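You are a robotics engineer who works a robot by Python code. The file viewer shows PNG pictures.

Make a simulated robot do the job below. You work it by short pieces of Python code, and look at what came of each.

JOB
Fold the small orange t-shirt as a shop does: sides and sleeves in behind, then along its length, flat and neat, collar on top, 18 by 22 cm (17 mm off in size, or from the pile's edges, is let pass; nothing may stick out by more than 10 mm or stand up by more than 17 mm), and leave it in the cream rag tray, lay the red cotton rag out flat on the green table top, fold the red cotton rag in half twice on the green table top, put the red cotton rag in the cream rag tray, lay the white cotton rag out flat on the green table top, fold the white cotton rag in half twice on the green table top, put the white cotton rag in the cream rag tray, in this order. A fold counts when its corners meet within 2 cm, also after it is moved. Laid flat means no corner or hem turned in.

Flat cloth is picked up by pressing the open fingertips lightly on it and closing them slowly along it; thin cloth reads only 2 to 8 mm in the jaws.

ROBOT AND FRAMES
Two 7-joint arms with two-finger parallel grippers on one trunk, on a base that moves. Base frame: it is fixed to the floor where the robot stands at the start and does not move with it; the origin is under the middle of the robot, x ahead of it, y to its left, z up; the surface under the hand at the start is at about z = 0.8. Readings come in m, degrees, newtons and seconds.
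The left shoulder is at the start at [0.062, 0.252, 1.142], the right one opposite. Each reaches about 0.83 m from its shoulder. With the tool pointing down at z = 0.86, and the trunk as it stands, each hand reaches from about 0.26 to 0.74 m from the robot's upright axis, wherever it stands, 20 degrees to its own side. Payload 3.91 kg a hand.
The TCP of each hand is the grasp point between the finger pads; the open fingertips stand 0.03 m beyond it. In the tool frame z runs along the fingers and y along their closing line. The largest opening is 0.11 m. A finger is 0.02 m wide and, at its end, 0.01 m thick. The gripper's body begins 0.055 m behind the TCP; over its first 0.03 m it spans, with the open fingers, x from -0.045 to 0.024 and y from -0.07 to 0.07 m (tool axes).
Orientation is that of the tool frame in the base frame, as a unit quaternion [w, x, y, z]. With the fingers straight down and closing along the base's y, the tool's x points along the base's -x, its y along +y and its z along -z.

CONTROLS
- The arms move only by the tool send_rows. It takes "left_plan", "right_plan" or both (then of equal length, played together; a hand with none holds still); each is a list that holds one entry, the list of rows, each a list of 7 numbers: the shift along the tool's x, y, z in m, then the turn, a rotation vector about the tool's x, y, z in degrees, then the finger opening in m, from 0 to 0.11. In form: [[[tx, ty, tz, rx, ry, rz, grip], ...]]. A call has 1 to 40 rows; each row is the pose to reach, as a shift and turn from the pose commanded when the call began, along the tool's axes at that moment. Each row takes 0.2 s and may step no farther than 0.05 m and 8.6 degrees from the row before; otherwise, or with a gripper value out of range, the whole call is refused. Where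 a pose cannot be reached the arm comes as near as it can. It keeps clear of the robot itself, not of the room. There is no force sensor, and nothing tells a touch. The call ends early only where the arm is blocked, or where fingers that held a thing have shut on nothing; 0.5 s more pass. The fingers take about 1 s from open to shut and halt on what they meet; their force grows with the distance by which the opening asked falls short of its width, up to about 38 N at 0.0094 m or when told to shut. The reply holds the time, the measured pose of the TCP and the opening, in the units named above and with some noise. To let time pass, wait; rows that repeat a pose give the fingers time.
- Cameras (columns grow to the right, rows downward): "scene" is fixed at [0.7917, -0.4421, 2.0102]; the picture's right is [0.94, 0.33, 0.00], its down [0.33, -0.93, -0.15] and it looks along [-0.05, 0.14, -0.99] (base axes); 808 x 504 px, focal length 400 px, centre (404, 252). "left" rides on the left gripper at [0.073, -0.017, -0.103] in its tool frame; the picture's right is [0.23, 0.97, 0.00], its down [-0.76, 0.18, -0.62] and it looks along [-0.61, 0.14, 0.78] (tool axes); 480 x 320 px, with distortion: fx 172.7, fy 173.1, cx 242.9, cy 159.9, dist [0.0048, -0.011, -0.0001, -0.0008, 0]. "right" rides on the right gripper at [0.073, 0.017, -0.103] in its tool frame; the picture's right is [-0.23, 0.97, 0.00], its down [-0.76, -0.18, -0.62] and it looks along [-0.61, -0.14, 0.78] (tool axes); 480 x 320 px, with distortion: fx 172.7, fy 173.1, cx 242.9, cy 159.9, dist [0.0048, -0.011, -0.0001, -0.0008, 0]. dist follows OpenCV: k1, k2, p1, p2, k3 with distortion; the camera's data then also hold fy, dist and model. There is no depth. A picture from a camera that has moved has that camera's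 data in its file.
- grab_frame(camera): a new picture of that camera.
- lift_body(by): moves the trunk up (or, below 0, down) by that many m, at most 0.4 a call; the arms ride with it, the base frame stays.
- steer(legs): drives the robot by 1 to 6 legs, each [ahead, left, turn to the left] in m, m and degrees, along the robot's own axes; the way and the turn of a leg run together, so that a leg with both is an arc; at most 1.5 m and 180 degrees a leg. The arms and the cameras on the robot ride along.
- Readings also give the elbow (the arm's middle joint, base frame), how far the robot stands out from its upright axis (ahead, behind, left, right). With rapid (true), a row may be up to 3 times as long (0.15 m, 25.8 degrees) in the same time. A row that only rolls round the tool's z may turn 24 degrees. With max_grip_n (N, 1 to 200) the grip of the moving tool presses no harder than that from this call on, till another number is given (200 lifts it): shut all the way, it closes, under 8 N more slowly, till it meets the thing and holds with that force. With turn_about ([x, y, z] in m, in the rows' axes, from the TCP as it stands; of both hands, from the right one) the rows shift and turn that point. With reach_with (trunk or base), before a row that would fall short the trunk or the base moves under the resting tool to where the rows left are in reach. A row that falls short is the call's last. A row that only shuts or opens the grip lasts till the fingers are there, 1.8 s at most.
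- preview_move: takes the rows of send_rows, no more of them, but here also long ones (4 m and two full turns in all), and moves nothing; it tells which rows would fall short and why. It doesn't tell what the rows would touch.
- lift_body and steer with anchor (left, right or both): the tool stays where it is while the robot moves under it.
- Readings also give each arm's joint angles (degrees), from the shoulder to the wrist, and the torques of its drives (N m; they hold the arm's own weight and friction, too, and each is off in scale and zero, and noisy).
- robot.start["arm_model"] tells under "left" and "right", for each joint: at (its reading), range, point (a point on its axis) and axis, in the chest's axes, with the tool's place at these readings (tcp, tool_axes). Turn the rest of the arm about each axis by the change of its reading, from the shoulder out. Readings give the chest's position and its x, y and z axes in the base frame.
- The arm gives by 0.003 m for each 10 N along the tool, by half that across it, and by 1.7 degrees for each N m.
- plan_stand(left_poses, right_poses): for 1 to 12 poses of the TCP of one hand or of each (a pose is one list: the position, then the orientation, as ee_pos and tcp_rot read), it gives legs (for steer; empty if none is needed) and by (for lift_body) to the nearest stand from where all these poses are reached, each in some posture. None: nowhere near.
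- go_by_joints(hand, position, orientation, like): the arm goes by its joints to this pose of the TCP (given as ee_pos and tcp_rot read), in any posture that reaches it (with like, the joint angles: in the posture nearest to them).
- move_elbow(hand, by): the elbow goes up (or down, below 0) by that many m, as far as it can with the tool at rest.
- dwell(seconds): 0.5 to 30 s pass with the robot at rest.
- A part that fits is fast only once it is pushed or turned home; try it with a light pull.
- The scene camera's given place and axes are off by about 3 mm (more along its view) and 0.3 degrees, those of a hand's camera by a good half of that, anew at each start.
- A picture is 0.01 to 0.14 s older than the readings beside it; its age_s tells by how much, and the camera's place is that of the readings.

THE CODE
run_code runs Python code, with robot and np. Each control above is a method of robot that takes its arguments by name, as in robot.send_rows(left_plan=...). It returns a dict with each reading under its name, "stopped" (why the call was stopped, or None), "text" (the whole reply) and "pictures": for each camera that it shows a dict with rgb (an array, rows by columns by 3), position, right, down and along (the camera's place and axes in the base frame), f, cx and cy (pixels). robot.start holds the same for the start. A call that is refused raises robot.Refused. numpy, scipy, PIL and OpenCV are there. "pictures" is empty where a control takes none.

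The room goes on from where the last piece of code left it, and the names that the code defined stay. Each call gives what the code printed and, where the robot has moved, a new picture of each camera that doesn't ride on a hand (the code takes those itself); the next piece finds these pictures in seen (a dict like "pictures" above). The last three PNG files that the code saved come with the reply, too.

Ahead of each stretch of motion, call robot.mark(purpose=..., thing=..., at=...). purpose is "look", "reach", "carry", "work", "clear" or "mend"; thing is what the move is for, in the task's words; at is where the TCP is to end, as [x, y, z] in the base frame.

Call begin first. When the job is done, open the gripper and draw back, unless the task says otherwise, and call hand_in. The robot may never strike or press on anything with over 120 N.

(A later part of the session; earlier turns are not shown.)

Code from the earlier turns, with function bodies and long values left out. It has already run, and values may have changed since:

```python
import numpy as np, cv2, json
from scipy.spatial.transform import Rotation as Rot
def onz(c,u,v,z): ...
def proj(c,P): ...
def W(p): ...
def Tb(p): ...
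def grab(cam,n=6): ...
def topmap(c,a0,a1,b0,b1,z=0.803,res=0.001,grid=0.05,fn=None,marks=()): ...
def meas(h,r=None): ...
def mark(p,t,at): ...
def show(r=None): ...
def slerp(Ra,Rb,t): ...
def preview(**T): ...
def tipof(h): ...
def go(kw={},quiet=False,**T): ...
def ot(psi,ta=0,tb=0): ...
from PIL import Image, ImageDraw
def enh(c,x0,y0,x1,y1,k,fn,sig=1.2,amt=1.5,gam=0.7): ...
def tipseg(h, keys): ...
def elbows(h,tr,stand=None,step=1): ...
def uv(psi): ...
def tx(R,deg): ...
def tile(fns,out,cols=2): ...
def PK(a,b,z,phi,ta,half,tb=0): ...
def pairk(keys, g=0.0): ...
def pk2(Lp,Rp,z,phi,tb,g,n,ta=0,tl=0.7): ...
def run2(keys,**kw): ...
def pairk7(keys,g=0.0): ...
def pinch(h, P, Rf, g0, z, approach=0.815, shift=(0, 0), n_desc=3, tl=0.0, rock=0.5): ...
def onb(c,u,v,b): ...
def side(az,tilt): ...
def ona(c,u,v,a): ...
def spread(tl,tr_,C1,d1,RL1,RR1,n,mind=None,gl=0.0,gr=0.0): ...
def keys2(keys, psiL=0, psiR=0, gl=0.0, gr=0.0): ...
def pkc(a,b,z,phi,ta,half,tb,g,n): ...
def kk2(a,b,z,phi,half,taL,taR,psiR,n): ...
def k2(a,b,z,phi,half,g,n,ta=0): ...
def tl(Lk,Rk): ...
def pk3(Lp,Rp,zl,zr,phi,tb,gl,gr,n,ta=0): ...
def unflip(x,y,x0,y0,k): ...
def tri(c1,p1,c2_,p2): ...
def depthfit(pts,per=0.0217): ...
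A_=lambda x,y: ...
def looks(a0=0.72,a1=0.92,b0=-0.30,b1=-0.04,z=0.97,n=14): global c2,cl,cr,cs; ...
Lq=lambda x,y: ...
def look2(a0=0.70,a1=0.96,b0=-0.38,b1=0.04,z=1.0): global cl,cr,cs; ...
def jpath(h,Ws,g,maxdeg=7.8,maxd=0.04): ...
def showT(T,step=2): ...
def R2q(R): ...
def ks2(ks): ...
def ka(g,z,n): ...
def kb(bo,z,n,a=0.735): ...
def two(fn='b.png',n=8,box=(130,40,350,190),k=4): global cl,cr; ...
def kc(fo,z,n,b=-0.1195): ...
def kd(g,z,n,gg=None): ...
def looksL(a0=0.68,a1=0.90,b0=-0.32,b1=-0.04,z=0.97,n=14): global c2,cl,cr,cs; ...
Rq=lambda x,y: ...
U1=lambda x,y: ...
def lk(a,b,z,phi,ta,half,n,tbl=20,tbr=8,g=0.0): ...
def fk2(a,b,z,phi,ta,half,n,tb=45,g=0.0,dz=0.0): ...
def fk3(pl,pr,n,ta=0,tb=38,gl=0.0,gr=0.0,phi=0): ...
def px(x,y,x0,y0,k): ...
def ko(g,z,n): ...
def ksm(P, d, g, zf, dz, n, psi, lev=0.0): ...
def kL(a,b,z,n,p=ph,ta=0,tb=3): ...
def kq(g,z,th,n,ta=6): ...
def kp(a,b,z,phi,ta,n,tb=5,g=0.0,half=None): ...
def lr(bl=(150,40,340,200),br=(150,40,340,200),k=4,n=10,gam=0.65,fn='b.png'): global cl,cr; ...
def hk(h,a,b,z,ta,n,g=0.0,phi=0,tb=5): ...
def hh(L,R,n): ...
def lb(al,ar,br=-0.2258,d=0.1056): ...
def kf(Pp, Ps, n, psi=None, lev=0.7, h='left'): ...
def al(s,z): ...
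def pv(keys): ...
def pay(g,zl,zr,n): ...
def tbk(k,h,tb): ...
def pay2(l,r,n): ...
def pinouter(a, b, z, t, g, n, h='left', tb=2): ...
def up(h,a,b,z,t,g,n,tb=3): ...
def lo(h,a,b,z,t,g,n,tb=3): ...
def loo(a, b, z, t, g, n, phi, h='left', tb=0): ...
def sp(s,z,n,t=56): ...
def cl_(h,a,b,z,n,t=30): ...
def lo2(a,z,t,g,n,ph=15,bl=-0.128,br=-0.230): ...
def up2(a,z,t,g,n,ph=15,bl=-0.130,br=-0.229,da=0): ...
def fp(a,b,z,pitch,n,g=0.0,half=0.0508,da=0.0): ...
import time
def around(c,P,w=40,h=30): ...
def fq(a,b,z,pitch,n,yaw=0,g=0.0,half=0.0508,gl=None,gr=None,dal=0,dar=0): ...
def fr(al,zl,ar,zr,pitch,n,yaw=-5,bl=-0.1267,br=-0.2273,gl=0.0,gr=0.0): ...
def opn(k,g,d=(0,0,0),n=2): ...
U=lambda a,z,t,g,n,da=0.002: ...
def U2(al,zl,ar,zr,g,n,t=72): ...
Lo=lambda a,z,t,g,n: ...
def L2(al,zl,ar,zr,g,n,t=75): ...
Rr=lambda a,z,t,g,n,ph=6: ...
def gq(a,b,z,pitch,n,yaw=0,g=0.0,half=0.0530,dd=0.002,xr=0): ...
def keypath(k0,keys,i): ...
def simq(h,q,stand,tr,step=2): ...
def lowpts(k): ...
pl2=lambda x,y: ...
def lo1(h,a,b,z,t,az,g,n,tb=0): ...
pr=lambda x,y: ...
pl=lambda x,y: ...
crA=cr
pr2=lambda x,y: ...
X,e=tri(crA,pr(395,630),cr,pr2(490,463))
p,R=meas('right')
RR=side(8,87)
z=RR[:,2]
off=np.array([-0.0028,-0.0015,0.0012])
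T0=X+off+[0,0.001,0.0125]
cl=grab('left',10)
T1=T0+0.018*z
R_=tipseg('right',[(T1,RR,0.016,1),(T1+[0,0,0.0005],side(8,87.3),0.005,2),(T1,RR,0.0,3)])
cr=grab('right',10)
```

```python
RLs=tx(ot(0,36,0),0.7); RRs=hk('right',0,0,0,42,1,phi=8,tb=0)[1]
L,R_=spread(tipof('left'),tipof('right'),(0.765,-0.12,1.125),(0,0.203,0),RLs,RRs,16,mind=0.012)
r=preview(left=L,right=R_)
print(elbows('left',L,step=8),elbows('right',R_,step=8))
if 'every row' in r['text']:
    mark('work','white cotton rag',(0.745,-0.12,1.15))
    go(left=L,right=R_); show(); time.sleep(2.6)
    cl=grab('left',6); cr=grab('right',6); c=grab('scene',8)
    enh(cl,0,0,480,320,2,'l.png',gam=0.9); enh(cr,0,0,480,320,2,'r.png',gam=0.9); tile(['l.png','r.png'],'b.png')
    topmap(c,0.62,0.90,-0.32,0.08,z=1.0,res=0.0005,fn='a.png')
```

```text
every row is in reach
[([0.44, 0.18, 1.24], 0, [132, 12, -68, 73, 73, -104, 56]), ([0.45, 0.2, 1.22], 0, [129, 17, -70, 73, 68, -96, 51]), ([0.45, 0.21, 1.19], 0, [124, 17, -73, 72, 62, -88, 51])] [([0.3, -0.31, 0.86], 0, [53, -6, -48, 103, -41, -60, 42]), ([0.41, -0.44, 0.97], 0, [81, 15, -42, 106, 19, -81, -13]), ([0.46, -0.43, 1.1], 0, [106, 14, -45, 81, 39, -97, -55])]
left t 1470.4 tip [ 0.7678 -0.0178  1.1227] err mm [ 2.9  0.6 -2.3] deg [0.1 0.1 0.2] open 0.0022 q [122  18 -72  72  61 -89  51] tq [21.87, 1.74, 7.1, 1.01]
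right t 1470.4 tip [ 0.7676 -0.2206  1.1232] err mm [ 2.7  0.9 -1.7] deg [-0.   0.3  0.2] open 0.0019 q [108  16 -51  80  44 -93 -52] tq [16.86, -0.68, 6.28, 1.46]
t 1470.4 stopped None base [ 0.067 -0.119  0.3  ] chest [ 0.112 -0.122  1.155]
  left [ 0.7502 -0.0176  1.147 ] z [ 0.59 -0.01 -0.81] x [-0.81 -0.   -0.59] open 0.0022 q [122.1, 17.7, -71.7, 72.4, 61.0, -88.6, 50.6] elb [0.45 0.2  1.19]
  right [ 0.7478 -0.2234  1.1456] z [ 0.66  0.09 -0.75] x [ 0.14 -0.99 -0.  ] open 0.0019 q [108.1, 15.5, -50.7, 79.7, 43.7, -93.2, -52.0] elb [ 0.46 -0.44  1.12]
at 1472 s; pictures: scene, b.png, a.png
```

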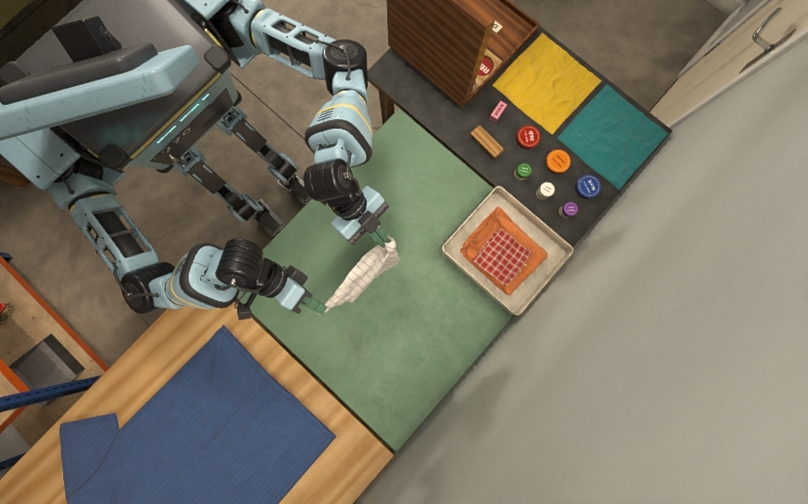

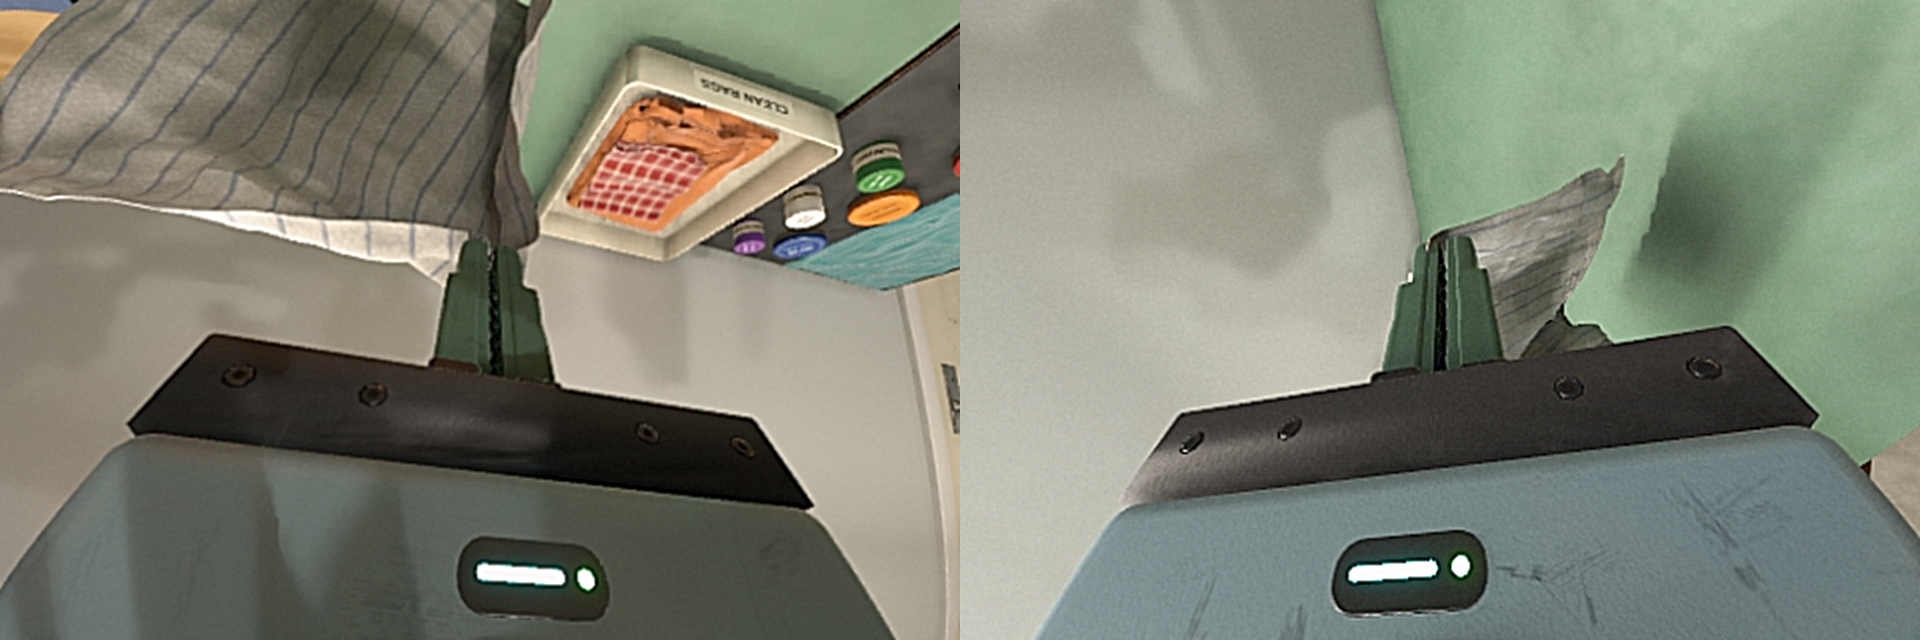

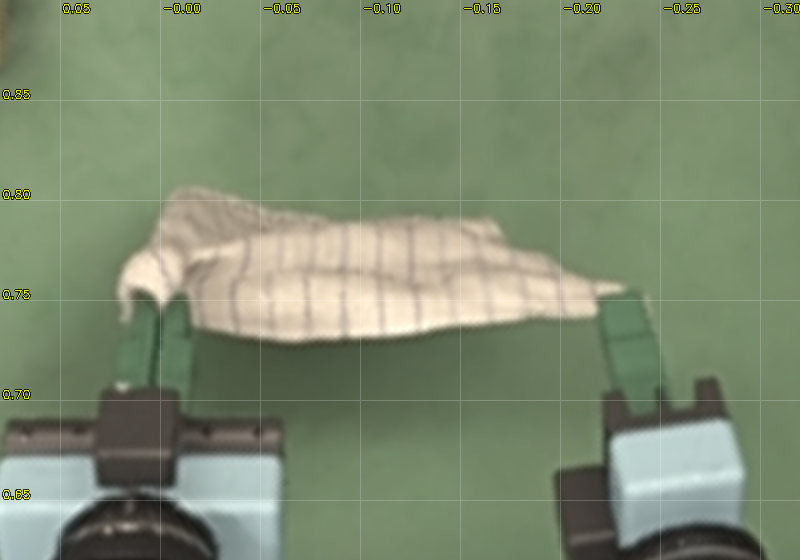

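```python
cr=grab('right',20); cl=grab('left',12)
enh(cr,230,65,350,185,7,'a.png',gam=0.7)
enh(cl,200,0,320,140,6,'b.png',gam=0.7); Image.open('b.png').rotate(180).save('b.png')
for nm,p in (('c3',(331.5,77.5)),('flute',(301,158)),('flap',(320,163)),('flap2',(325,171))):
    print(nm,[Tb(onz(cr,*p,z)).round(3).tolist() for z in (0.85,0.87,0.89)])
```

```text
c3 [[0.787, -0.17, 0.85], [0.781, -0.178, 0.87], [0.775, -0.185, 0.89]]
flute [[0.822, 0.061, 0.85], [0.814, 0.04, 0.87], [0.806, 0.02, 0.89]]
flap [[0.768, 0.051, 0.85], [0.763, 0.031, 0.87], [0.758, 0.011, 0.89]]
flap2 [[0.75, 0.072, 0.85], [0.746, 0.051, 0.87], [0.742, 0.03, 0.89]]
at 1472 s; pictures: a.png, b.png
```

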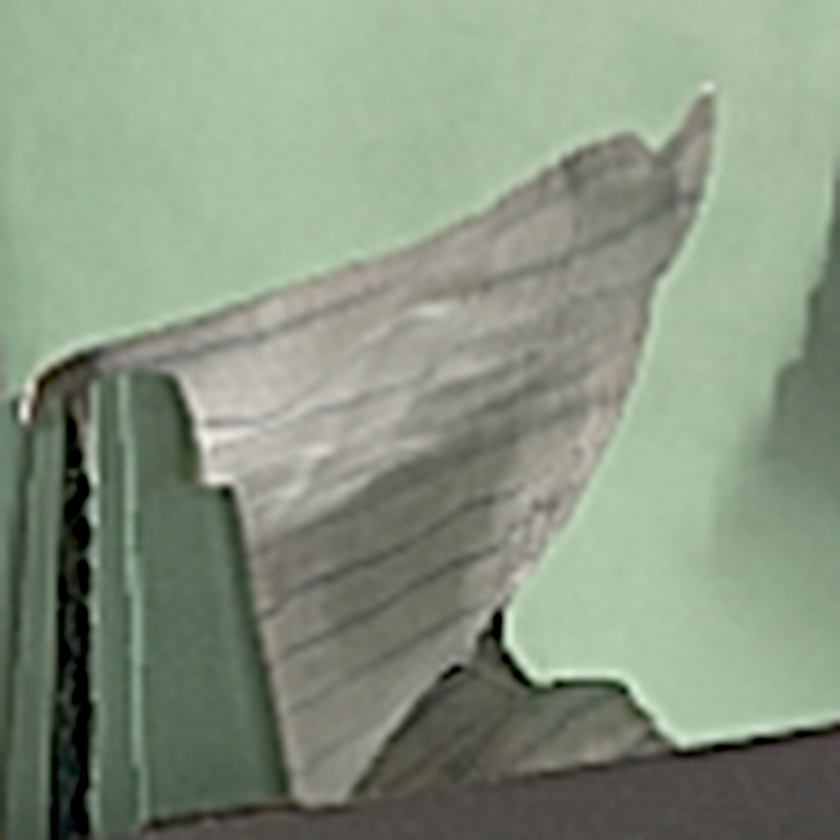

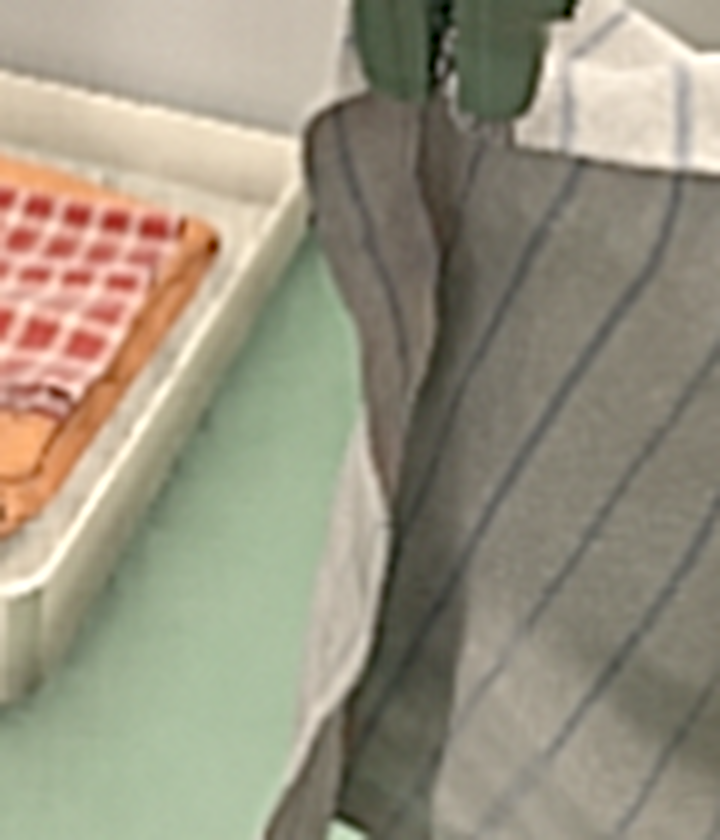

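```python
def wp(a,b,z,psl,tal,tar,n,half=0.103,phr=8,da=0.0,gl=0.0,gr=0.0,zr=None):
    return ((np.array([a+da,b+half,z]),tx(ot(psl,tal,0),0.7),gl,n),(np.array([a-da,b-half,z if zr is None else zr]),hk('right',0,0,0,tar,1,phi=phr,tb=0)[1],gr,n))
keys=[wp(0.775,-0.095,1.09,-35,28,40,7)]
t=pv(keys); print(t[:150])
if 'every row' in t:
    run2(keys); show(); time.sleep(2.6)
    cl=grab('left',8); cr=grab('right',12); c=grab('scene',8)
    enh(cr,230,55,370,185,6,'a.png',gam=0.7)
    enh(cl,140,0,320,140,5,'b.png',gam=0.7); Image.open('b.png').rotate(180).save('b.png')
    topmap(c,0.65,0.90,-0.26,0.10,z=0.84,res=0.0005,fn='p.png')
```

```text
every row is in reach
left t 1474.1 tip [0.7777 0.0086 1.0879] err mm [ 2.8  0.6 -2.1] deg [-0.2  0.2  0. ] open 0.0022 q [123  18 -76  63  70 -88   9] tq [22.58, 2.85, 6.31, 0.57]
right t 1474.1 tip [ 0.7787 -0.1963  1.0883] err mm [ 3.6  1.6 -1.8] deg [ 0.1 -0.3  0.2] open 0.0019 q [107  12 -53  75  42 -90 -52] tq [16.64, 1.61, 6.49, 1.53]
t 1474.1 stopped None base [ 0.067 -0.119  0.3  ] chest [ 0.112 -0.122  1.152]
  left [0.7639 0.0089 1.1145] z [ 0.46 -0.01 -0.89] x [-0.73  0.57 -0.38] open 0.0022 q [123.1, 17.6, -75.7, 63.3, 69.7, -87.6, 8.8] elb [0.45 0.2  1.19]
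  right [ 0.7595 -0.1991  1.1112] z [ 0.64  0.09 -0.76] x [ 0.14 -0.99 -0.  ] open 0.0019 q [106.7, 12.0, -52.6, 75.4, 41.7, -90.5, -51.5] elb [ 0.46 -0.42  1.11]
at 1474 s; pictures: scene, a.png, b.png, p.png
```

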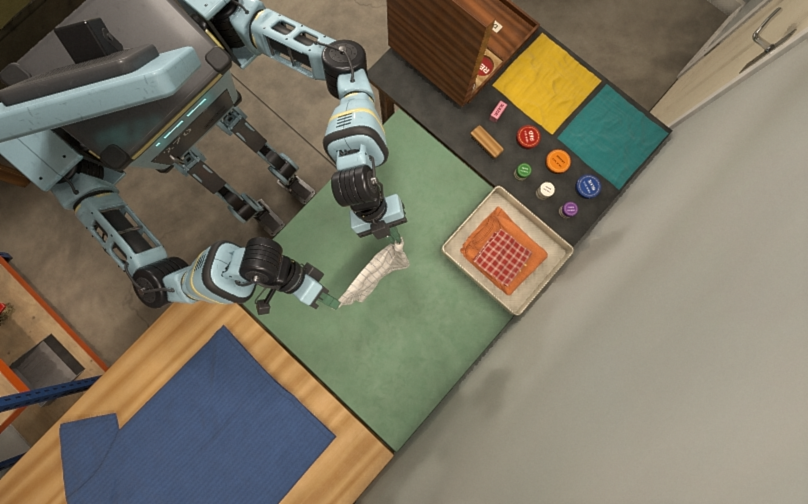

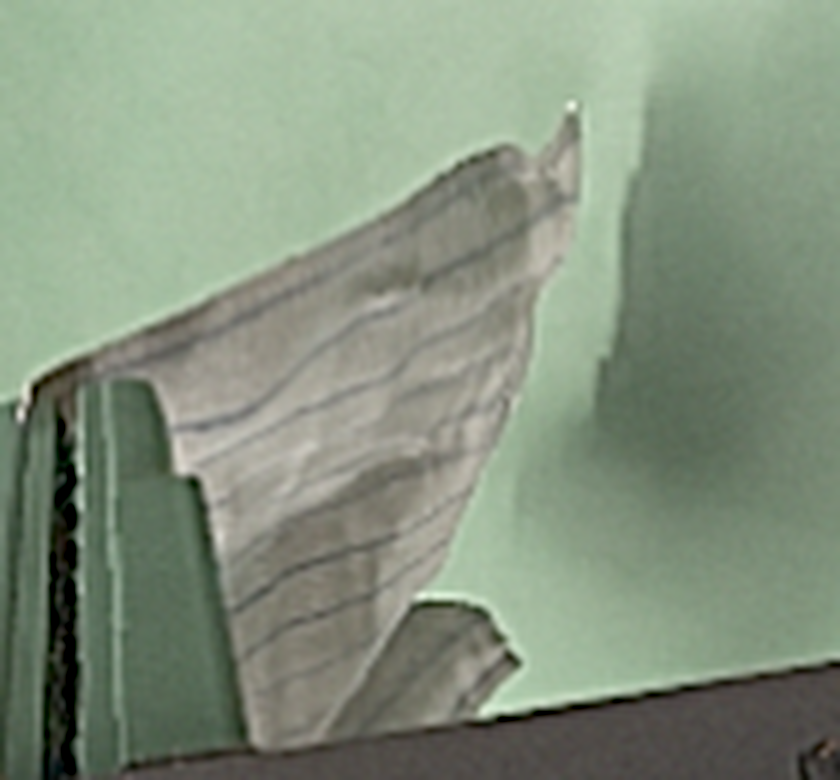

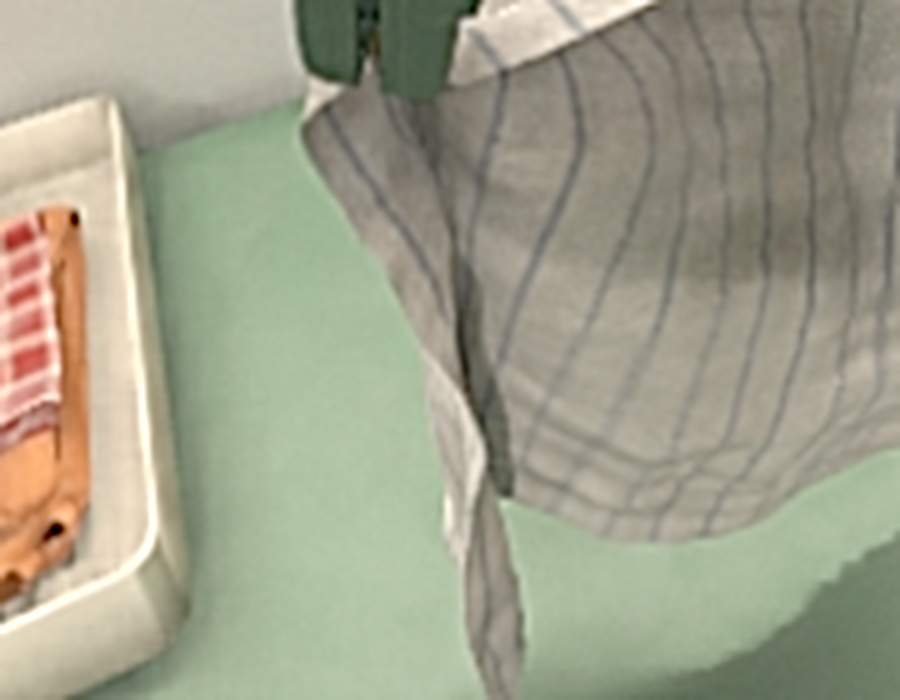

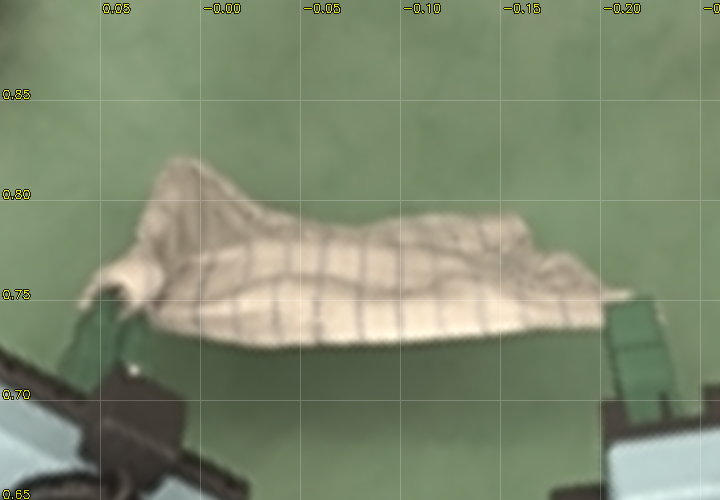

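```python
keys=[wp(0.768,-0.10,1.068,-35,26,40,2),wp(0.742,-0.118,1.050,-35,22,40,3),wp(0.708,-0.14,1.022,-30,16,40,3),wp(0.672,-0.148,0.985,-22,10,42,3)]
t=pv(keys); print(t[:150])
if 'every row' in t:
    mark('work','white cotton rag',(0.48,-0.14,0.84))
    run2(keys); show(); time.sleep(0.6)
    cl=grab('left',8); cr=grab('right',12); c=grab('scene',8)
    enh(cr,130,55,370,185,4,'a.png',gam=0.8)
    enh(cl,100,0,360,150,4,'b.png',gam=0.8); Image.open('b.png').rotate(180).save('b.png')
    topmap(c,0.58,0.88,-0.30,0.10,z=0.81,res=0.0005,fn='p.png')
```

```text
every row is in reach
left t 1477.0 tip [ 0.6737 -0.0437  0.9832] err mm [ 1.8  1.3 -1.8] deg [ 0.1  0.3 -0.2] open 0.0022 q [113  17 -76  77  76 -97  35] tq [22.23, 1.63, 7.42, 0.57]
right t 1477.0 tip [ 0.6745 -0.2494  0.9834] err mm [ 2.6  1.6 -1.5] deg [0.  0.3 0.1] open 0.0019 q [ 87  30 -54 111  37 -92 -39] tq [14.14, 1.33, 6.87, 1.09]
t 1477.0 stopped None base [ 0.067 -0.119  0.3  ] chest [ 0.111 -0.122  1.156]
  left [ 0.6687 -0.0434  1.0128] z [ 0.16 -0.01 -0.99] x [-0.91  0.38 -0.16] open 0.0022 q [113.0, 17.2, -76.0, 76.8, 76.5, -96.6, 35.3] elb [0.46 0.2  1.14]
  right [ 0.6548 -0.2522  1.0058] z [ 0.66  0.09 -0.75] x [ 0.14 -0.99 -0.  ] open 0.0019 q [87.3, 30.0, -54.2, 110.6, 36.8, -92.2, -38.7] elb [ 0.4  -0.52  1.02]
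at 1478 s; pictures: scene, a.png, b.png, p.png
```

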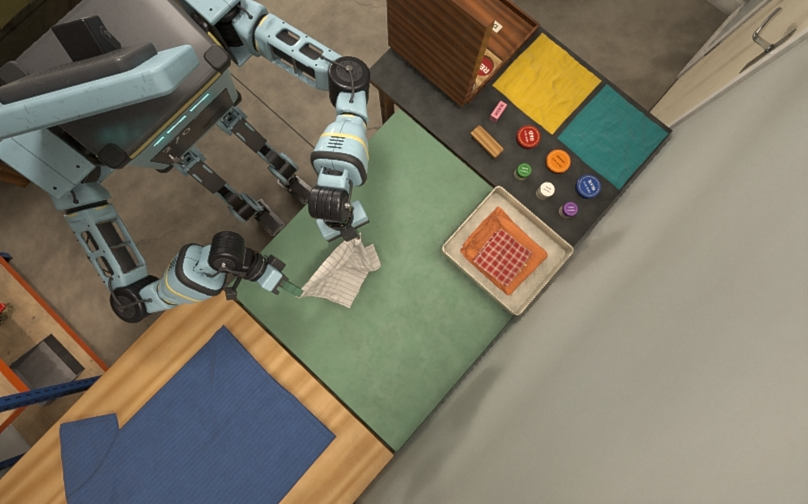

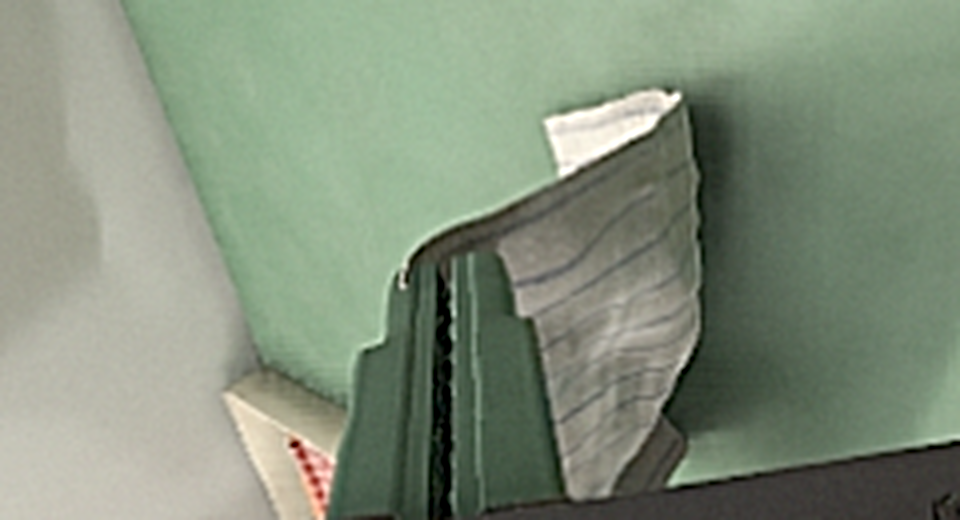

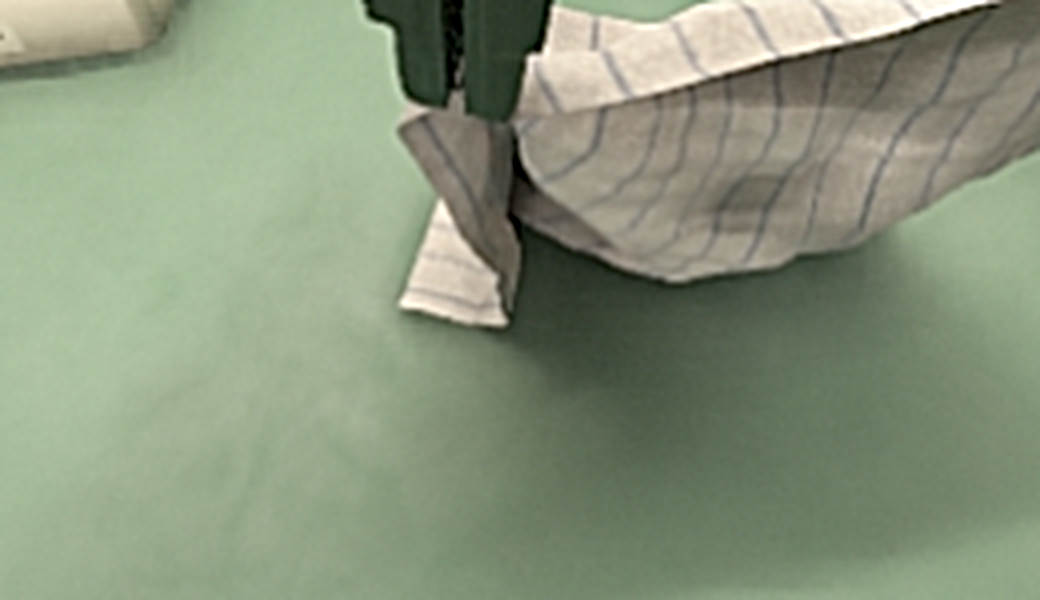

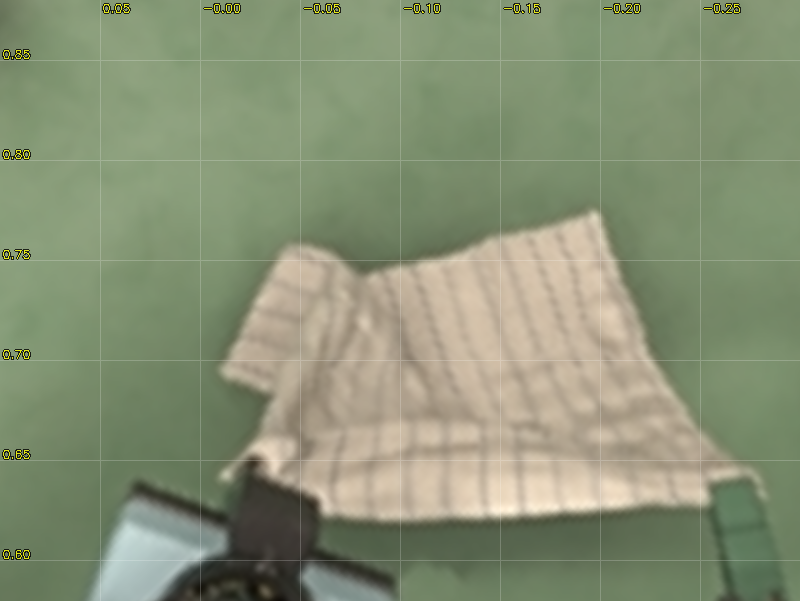

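```python
keys=[wp(0.635,-0.155,0.962,-15,6,43,2),wp(0.59,-0.165,0.925,-8,3,45,3),wp(0.545,-0.17,0.878,-3,0,47,3),wp(0.515,-0.17,0.845,0,0,48,2)]
t=pv(keys); print(t[:150])
if 'every row' in t:
    run2(keys); show(); time.sleep(0.4)
    cl=grab('left',8); cr=grab('right',12); c=grab('scene',8)
    enh(cr,130,55,370,195,4,'a.png',gam=0.8)
    enh(cl,60,20,360,200,3,'b.png',gam=0.9); Image.open('b.png').rotate(180).save('b.png')
    topmap(c,0.44,0.82,-0.34,0.08,z=0.805,res=0.0005,fn='p.png')
```

```text
every row is in reach
left t 1480.1 tip [ 0.5169 -0.0661  0.8435] err mm [ 1.9  1.  -1.5] deg [-0.2 -0.1 -0.2] open 0.0019 q [ 96  23 -81 104  72 -95  79] tq [17.33, 0.56, 7.58, 2.18]
right t 1480.1 tip [ 0.5168 -0.2711  0.8446] err mm [ 1.9  1.7 -0.4] deg [0.3 0.2 0.1] open 0.0019 q [ 59  45 -66 138   5 -86 -22] tq [8.2, 4.56, 5.5, 2.92]
t 1480.1 stopped None base [ 0.067 -0.119  0.3  ] chest [ 0.111 -0.122  1.155]
  left [ 0.5169 -0.0657  0.8735] z [ 0.   -0.02 -1.  ] x [-1.  0. -0.] open 0.0019 q [95.8, 23.0, -80.6, 104.3, 72.5, -94.8, 78.7] elb [0.43 0.23 1.04]
  right [ 0.4948 -0.2744  0.8647] z [ 0.73  0.11 -0.67] x [ 0.14 -0.99 -0.01] open 0.0019 q [59.3, 45.0, -66.2, 138.3, 4.9, -85.7, -21.9] elb [ 0.28 -0.59  0.94]
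at 1480 s; pictures: scene, a.png, b.png, p.png
```

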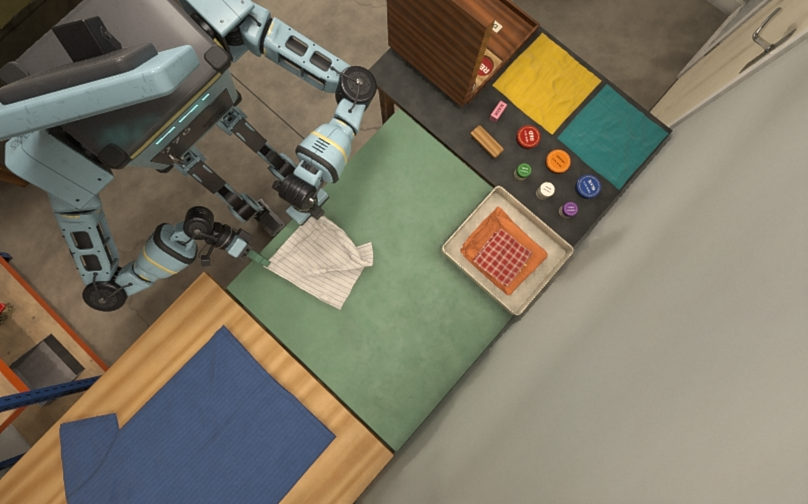

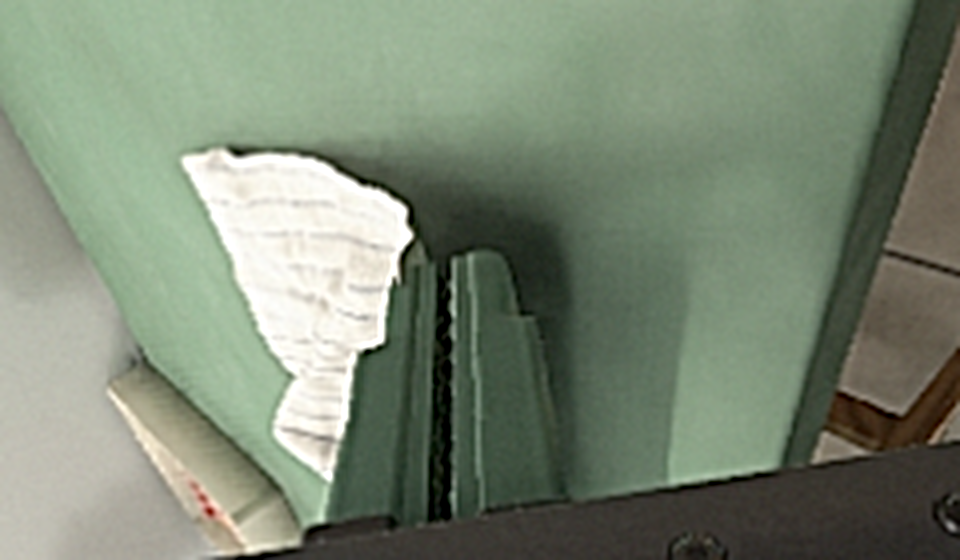

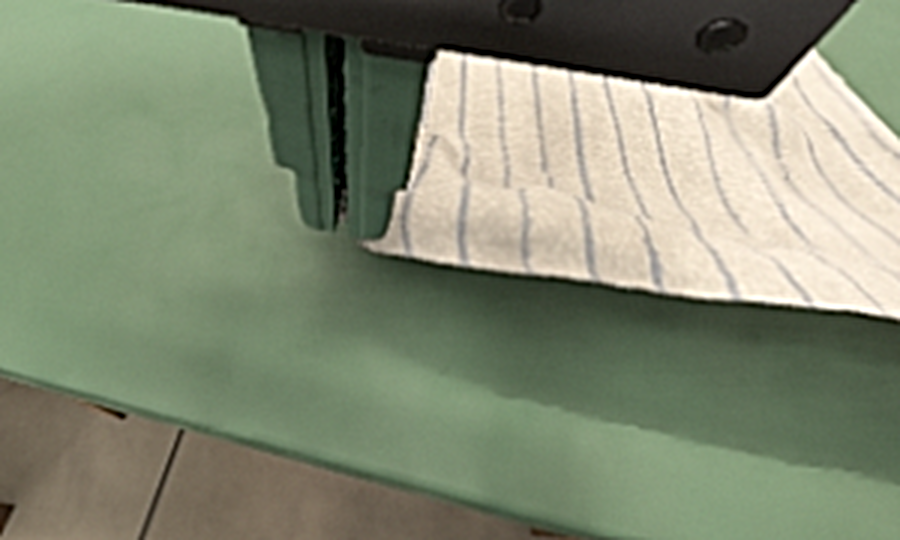

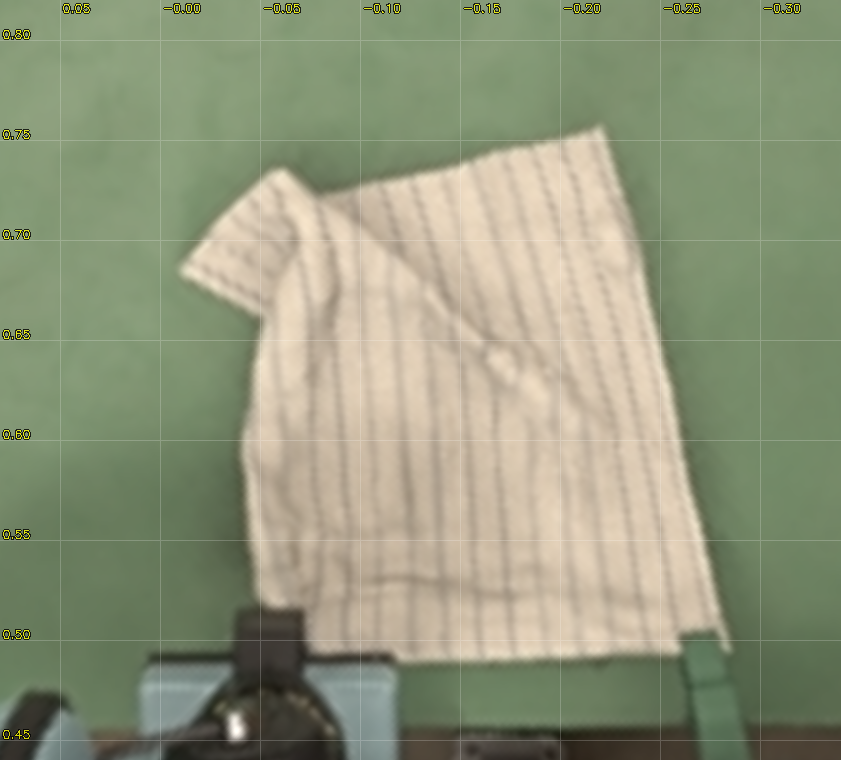

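```python
RL0=tx(ot(0,0,0),0.7); RR0=hk('right',0,0,0,50,1,phi=8,tb=0)[1]
bl=-0.067
Lk=[((0.497,bl,0.822),RL0,0.0,2),((0.489,bl,0.809),RL0,0.0,2),((0.488,bl,0.8035),RL0,0.0,2)]
for i,g in enumerate((0.010,0.018,0.026,0.034,0.042)):
    Lk.append(((0.488,bl+g/2,0.8035),RL0@Rot.from_euler('y',0.3*((i+1)%2),degrees=True).as_matrix(),g,1))
Lk.append(((0.488,bl+0.021,0.8035),RL0,0.042,2))
Rk=[((0.500,-0.273,0.828),RR0,0.0,2),((0.493,-0.273,0.817),RR0,0.0,2),((0.492,-0.273,0.8135),RR0,0.0,2)]
go(left=tipseg('left',Lk),right=tipseg('right',Rk)); show()
cl=grab('left',8); c=grab('scene',8)
enh(cl,130,60,360,200,4,'b.png',gam=1.0); Image.open('b.png').rotate(180).save('b.png')
topmap(c,0.44,0.82,-0.34,0.08,z=0.805,res=0.0005,fn='p.png')
```

```text
left t 1482.9 tip [ 0.4902 -0.046   0.8044] err mm [2.2 0.1 0.9] deg [-0.2 -0.1 -0.1] open 0.0413 q [ 92  27 -84 110  68 -91  81] tq [14.76, 2.51, 5.47, 2.32]
right t 1482.9 tip [ 0.4945 -0.2714  0.8125] err mm [ 2.6  1.6 -0.9] deg [-0.1  0.4  0.1] open 0.0019 q [ 54  46 -71 138  -5 -82 -18] tq [6.93, 4.6, 5.04, 3.73]
t 1482.9 stopped None base [ 0.067 -0.119  0.3  ] chest [ 0.111 -0.122  1.155]
  left [ 0.4902 -0.0455  0.8344] z [ 0.   -0.02 -1.  ] x [-1.  0. -0.] open 0.0413 q [91.9, 27.4, -83.8, 109.7, 68.5, -91.4, 80.6] elb [0.41 0.26 1.02]
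  right [ 0.4719 -0.2746  0.8319] z [ 0.75  0.11 -0.65] x [ 0.14 -0.99  0.  ] open 0.0019 q [54.5, 46.1, -71.1, 137.8, -5.3, -82.5, -18.3] elb [ 0.26 -0.59  0.93]
at 1483 s; pictures: scene, b.png, p.png
```

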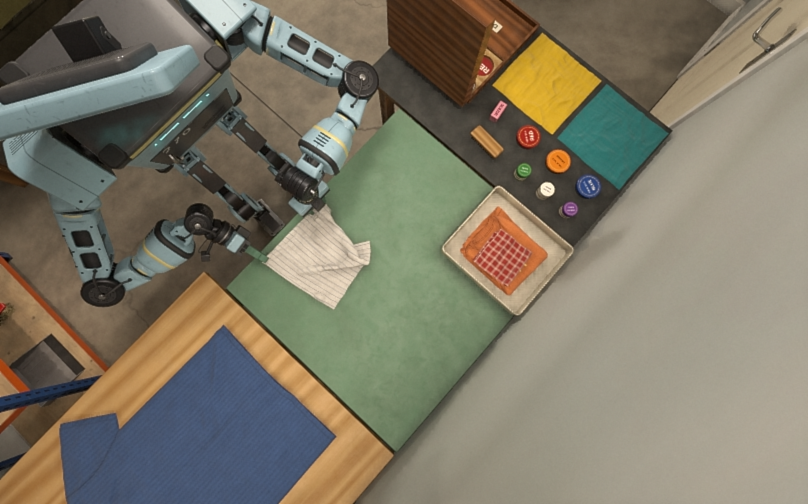

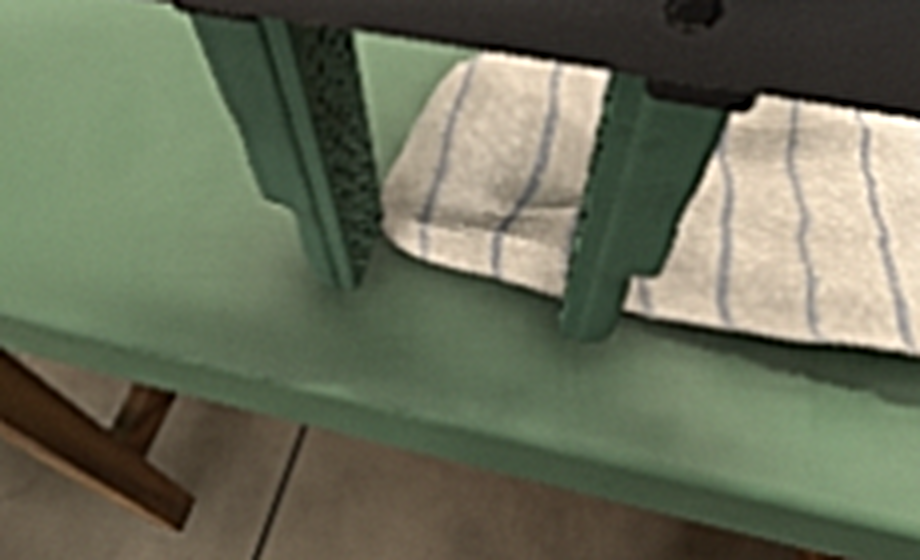

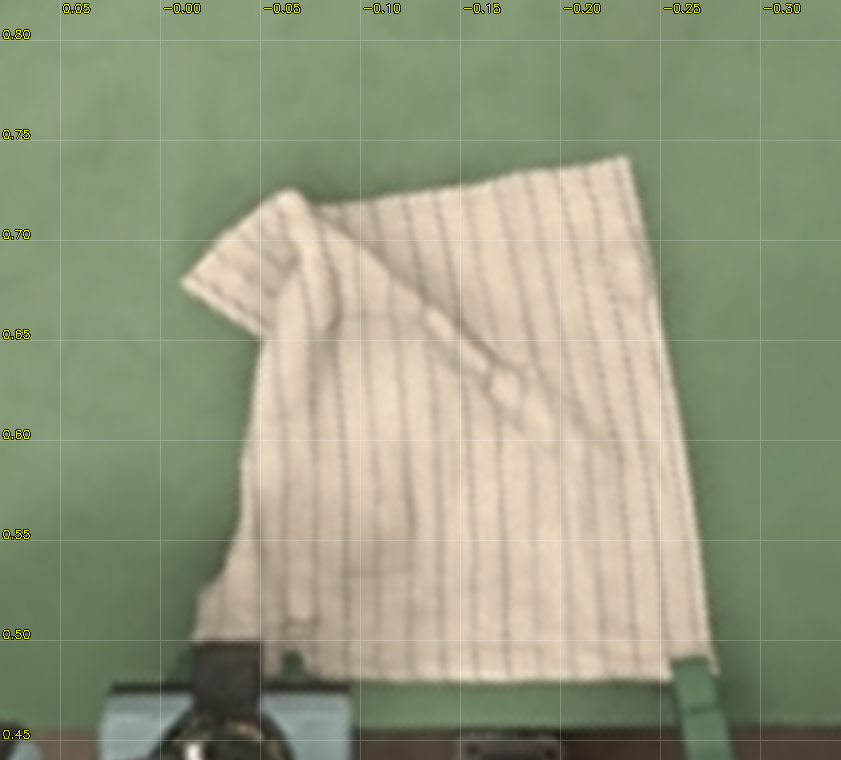

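```python
kR=(np.array([0.492,-0.273,0.815]),RR0,0.0,1)
def op1(k,g,d=(0,0,0),n=2): return opn((k,),g,d,n)[0]
RP=hk('right',0,0,0,12,1,phi=0,tb=22)[1]
Rk=[op1(kR,0.012,n=2),op1(kR,0.028,n=2),op1(kR,0.028,(-0.015,0,0),2),op1(kR,0.028,(-0.035,-0.003,0.006),2),
    ((0.475,-0.22,0.865),slerp(RR0,RP,0.45),0.01,3),((0.50,-0.08,0.85),RP,0.0,4),((0.507,-0.034,0.83),RP,0.0,2)]
RD=tx(ot(-25,6,0),0.7)
Lk=[((0.490,-0.046,0.83),RL0,0.042,2),((0.56,-0.02,0.87),tx(ot(-10,3,0),0.7),0.02,4),((0.675,-0.025,0.86),RD,0.0,5),((0.680,-0.033,0.84),RD,0.0,2)]
L=tipseg('left',Lk); R_=tipseg('right',Rk)
r=preview(left=L,right=R_)
if 'every row' in r['text']:
    mark('reach','white cotton rag',(0.68,-0.033,0.83))
    go(left=L,right=R_); show()
    cl=grab('left',8); cr=grab('right',8); c=grab('scene',8)
    topmap(cl,0.60,0.78,-0.13,0.05,0.804,0.0003,0.01,'l.png'); topmap(cr,0.45,0.63,-0.13,0.05,0.804,0.0003,0.01,'r.png'); tile(['l.png','r.png'],'b.png')
    topmap(c,0.44,0.82,-0.34,0.08,z=0.805,res=0.0005,fn='p.png')
```

```text
every row is in reach
left t 1486.8 tip [ 0.6819 -0.0317  0.8384] err mm [ 2.   1.4 -1.5] deg [-0.   0.2 -0.1] open 0.0 q [102  16 -82  69  72 -85  27] tq [21.68, 1.05, 7.38, 2.18]
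right t 1486.8 tip [ 0.5091 -0.0322  0.8285] err mm [ 2.1  1.9 -1.4] deg [-0.2  0.1 -0.3] open 0.0 q [ 69   6 -60 104  40 -92 -19] tq [11.38, -4.55, 4.99, 3.83]
t 1486.8 stopped None base [ 0.067 -0.119  0.3  ] chest [ 0.111 -0.122  1.156]
  left [ 0.679  -0.0313  0.8683] z [ 0.1  -0.01 -1.  ] x [-0.9   0.42 -0.09] open 0.0 q [101.8, 16.3, -82.1, 69.0, 72.2, -84.7, 27.1] elb [0.45 0.19 1.07]
  right [ 0.5033 -0.0433  0.8558] z [ 0.19  0.37 -0.91] x [ 0.07 -0.93 -0.36] open 0.0 q [69.1, 6.0, -60.5, 103.8, 39.9, -91.6, -19.2] elb [ 0.37 -0.38  0.91]
at 1487 s; pictures: scene, b.png, p.png
```

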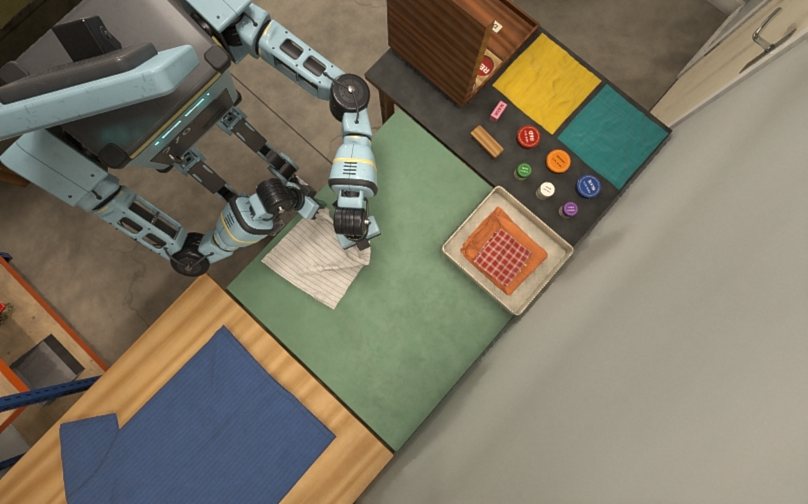

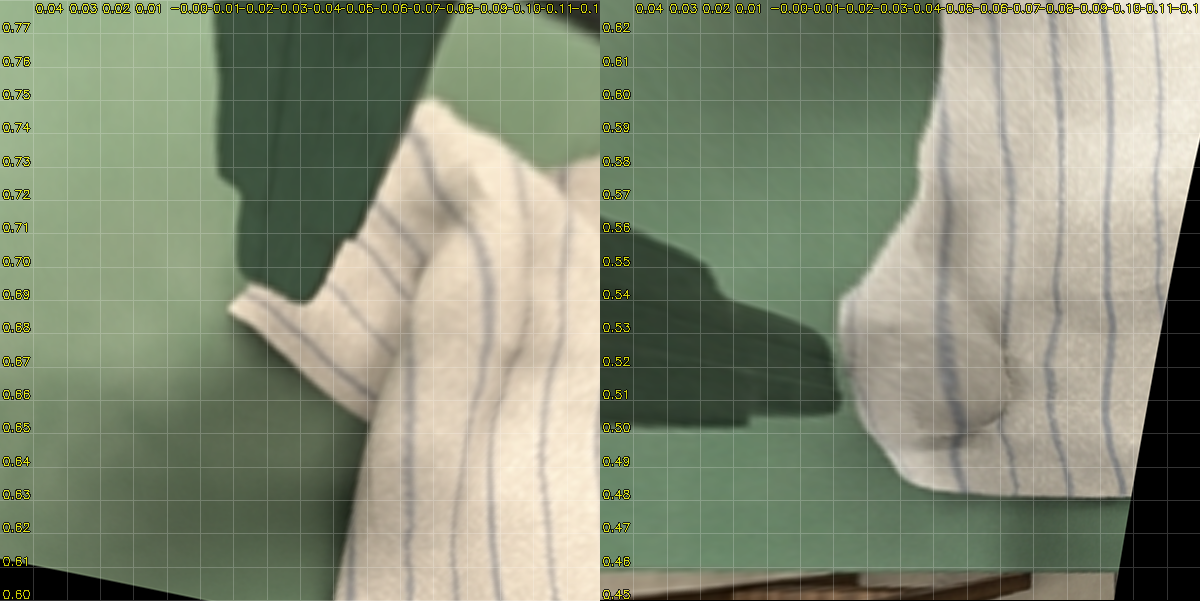

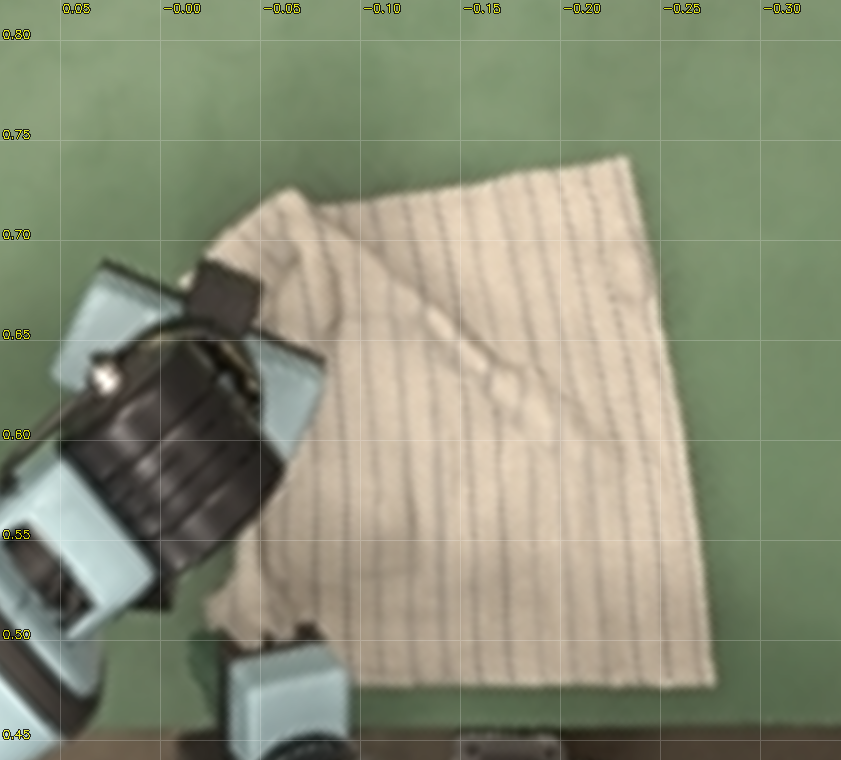

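```python
cr=grab('right',20); cl=grab('left',16)
b_=around(cr,(0.53,-0.05,0.805),55,45); enh(cr,*b_,8,'a.png',gam=1.0); print(b_)
enh(cl,100,0,340,150,4,'b.png',gam=1.0); Image.open('b.png').rotate(180).save('b.png')
print(Tb(cr['position']),Tb(cl['position']))
```

```text
(164, 53, 274, 143)
[ 0.4732 -0.1487  0.9197] [ 0.5959 -0.0149  0.9637]
at 1487 s; pictures: a.png, b.png
```

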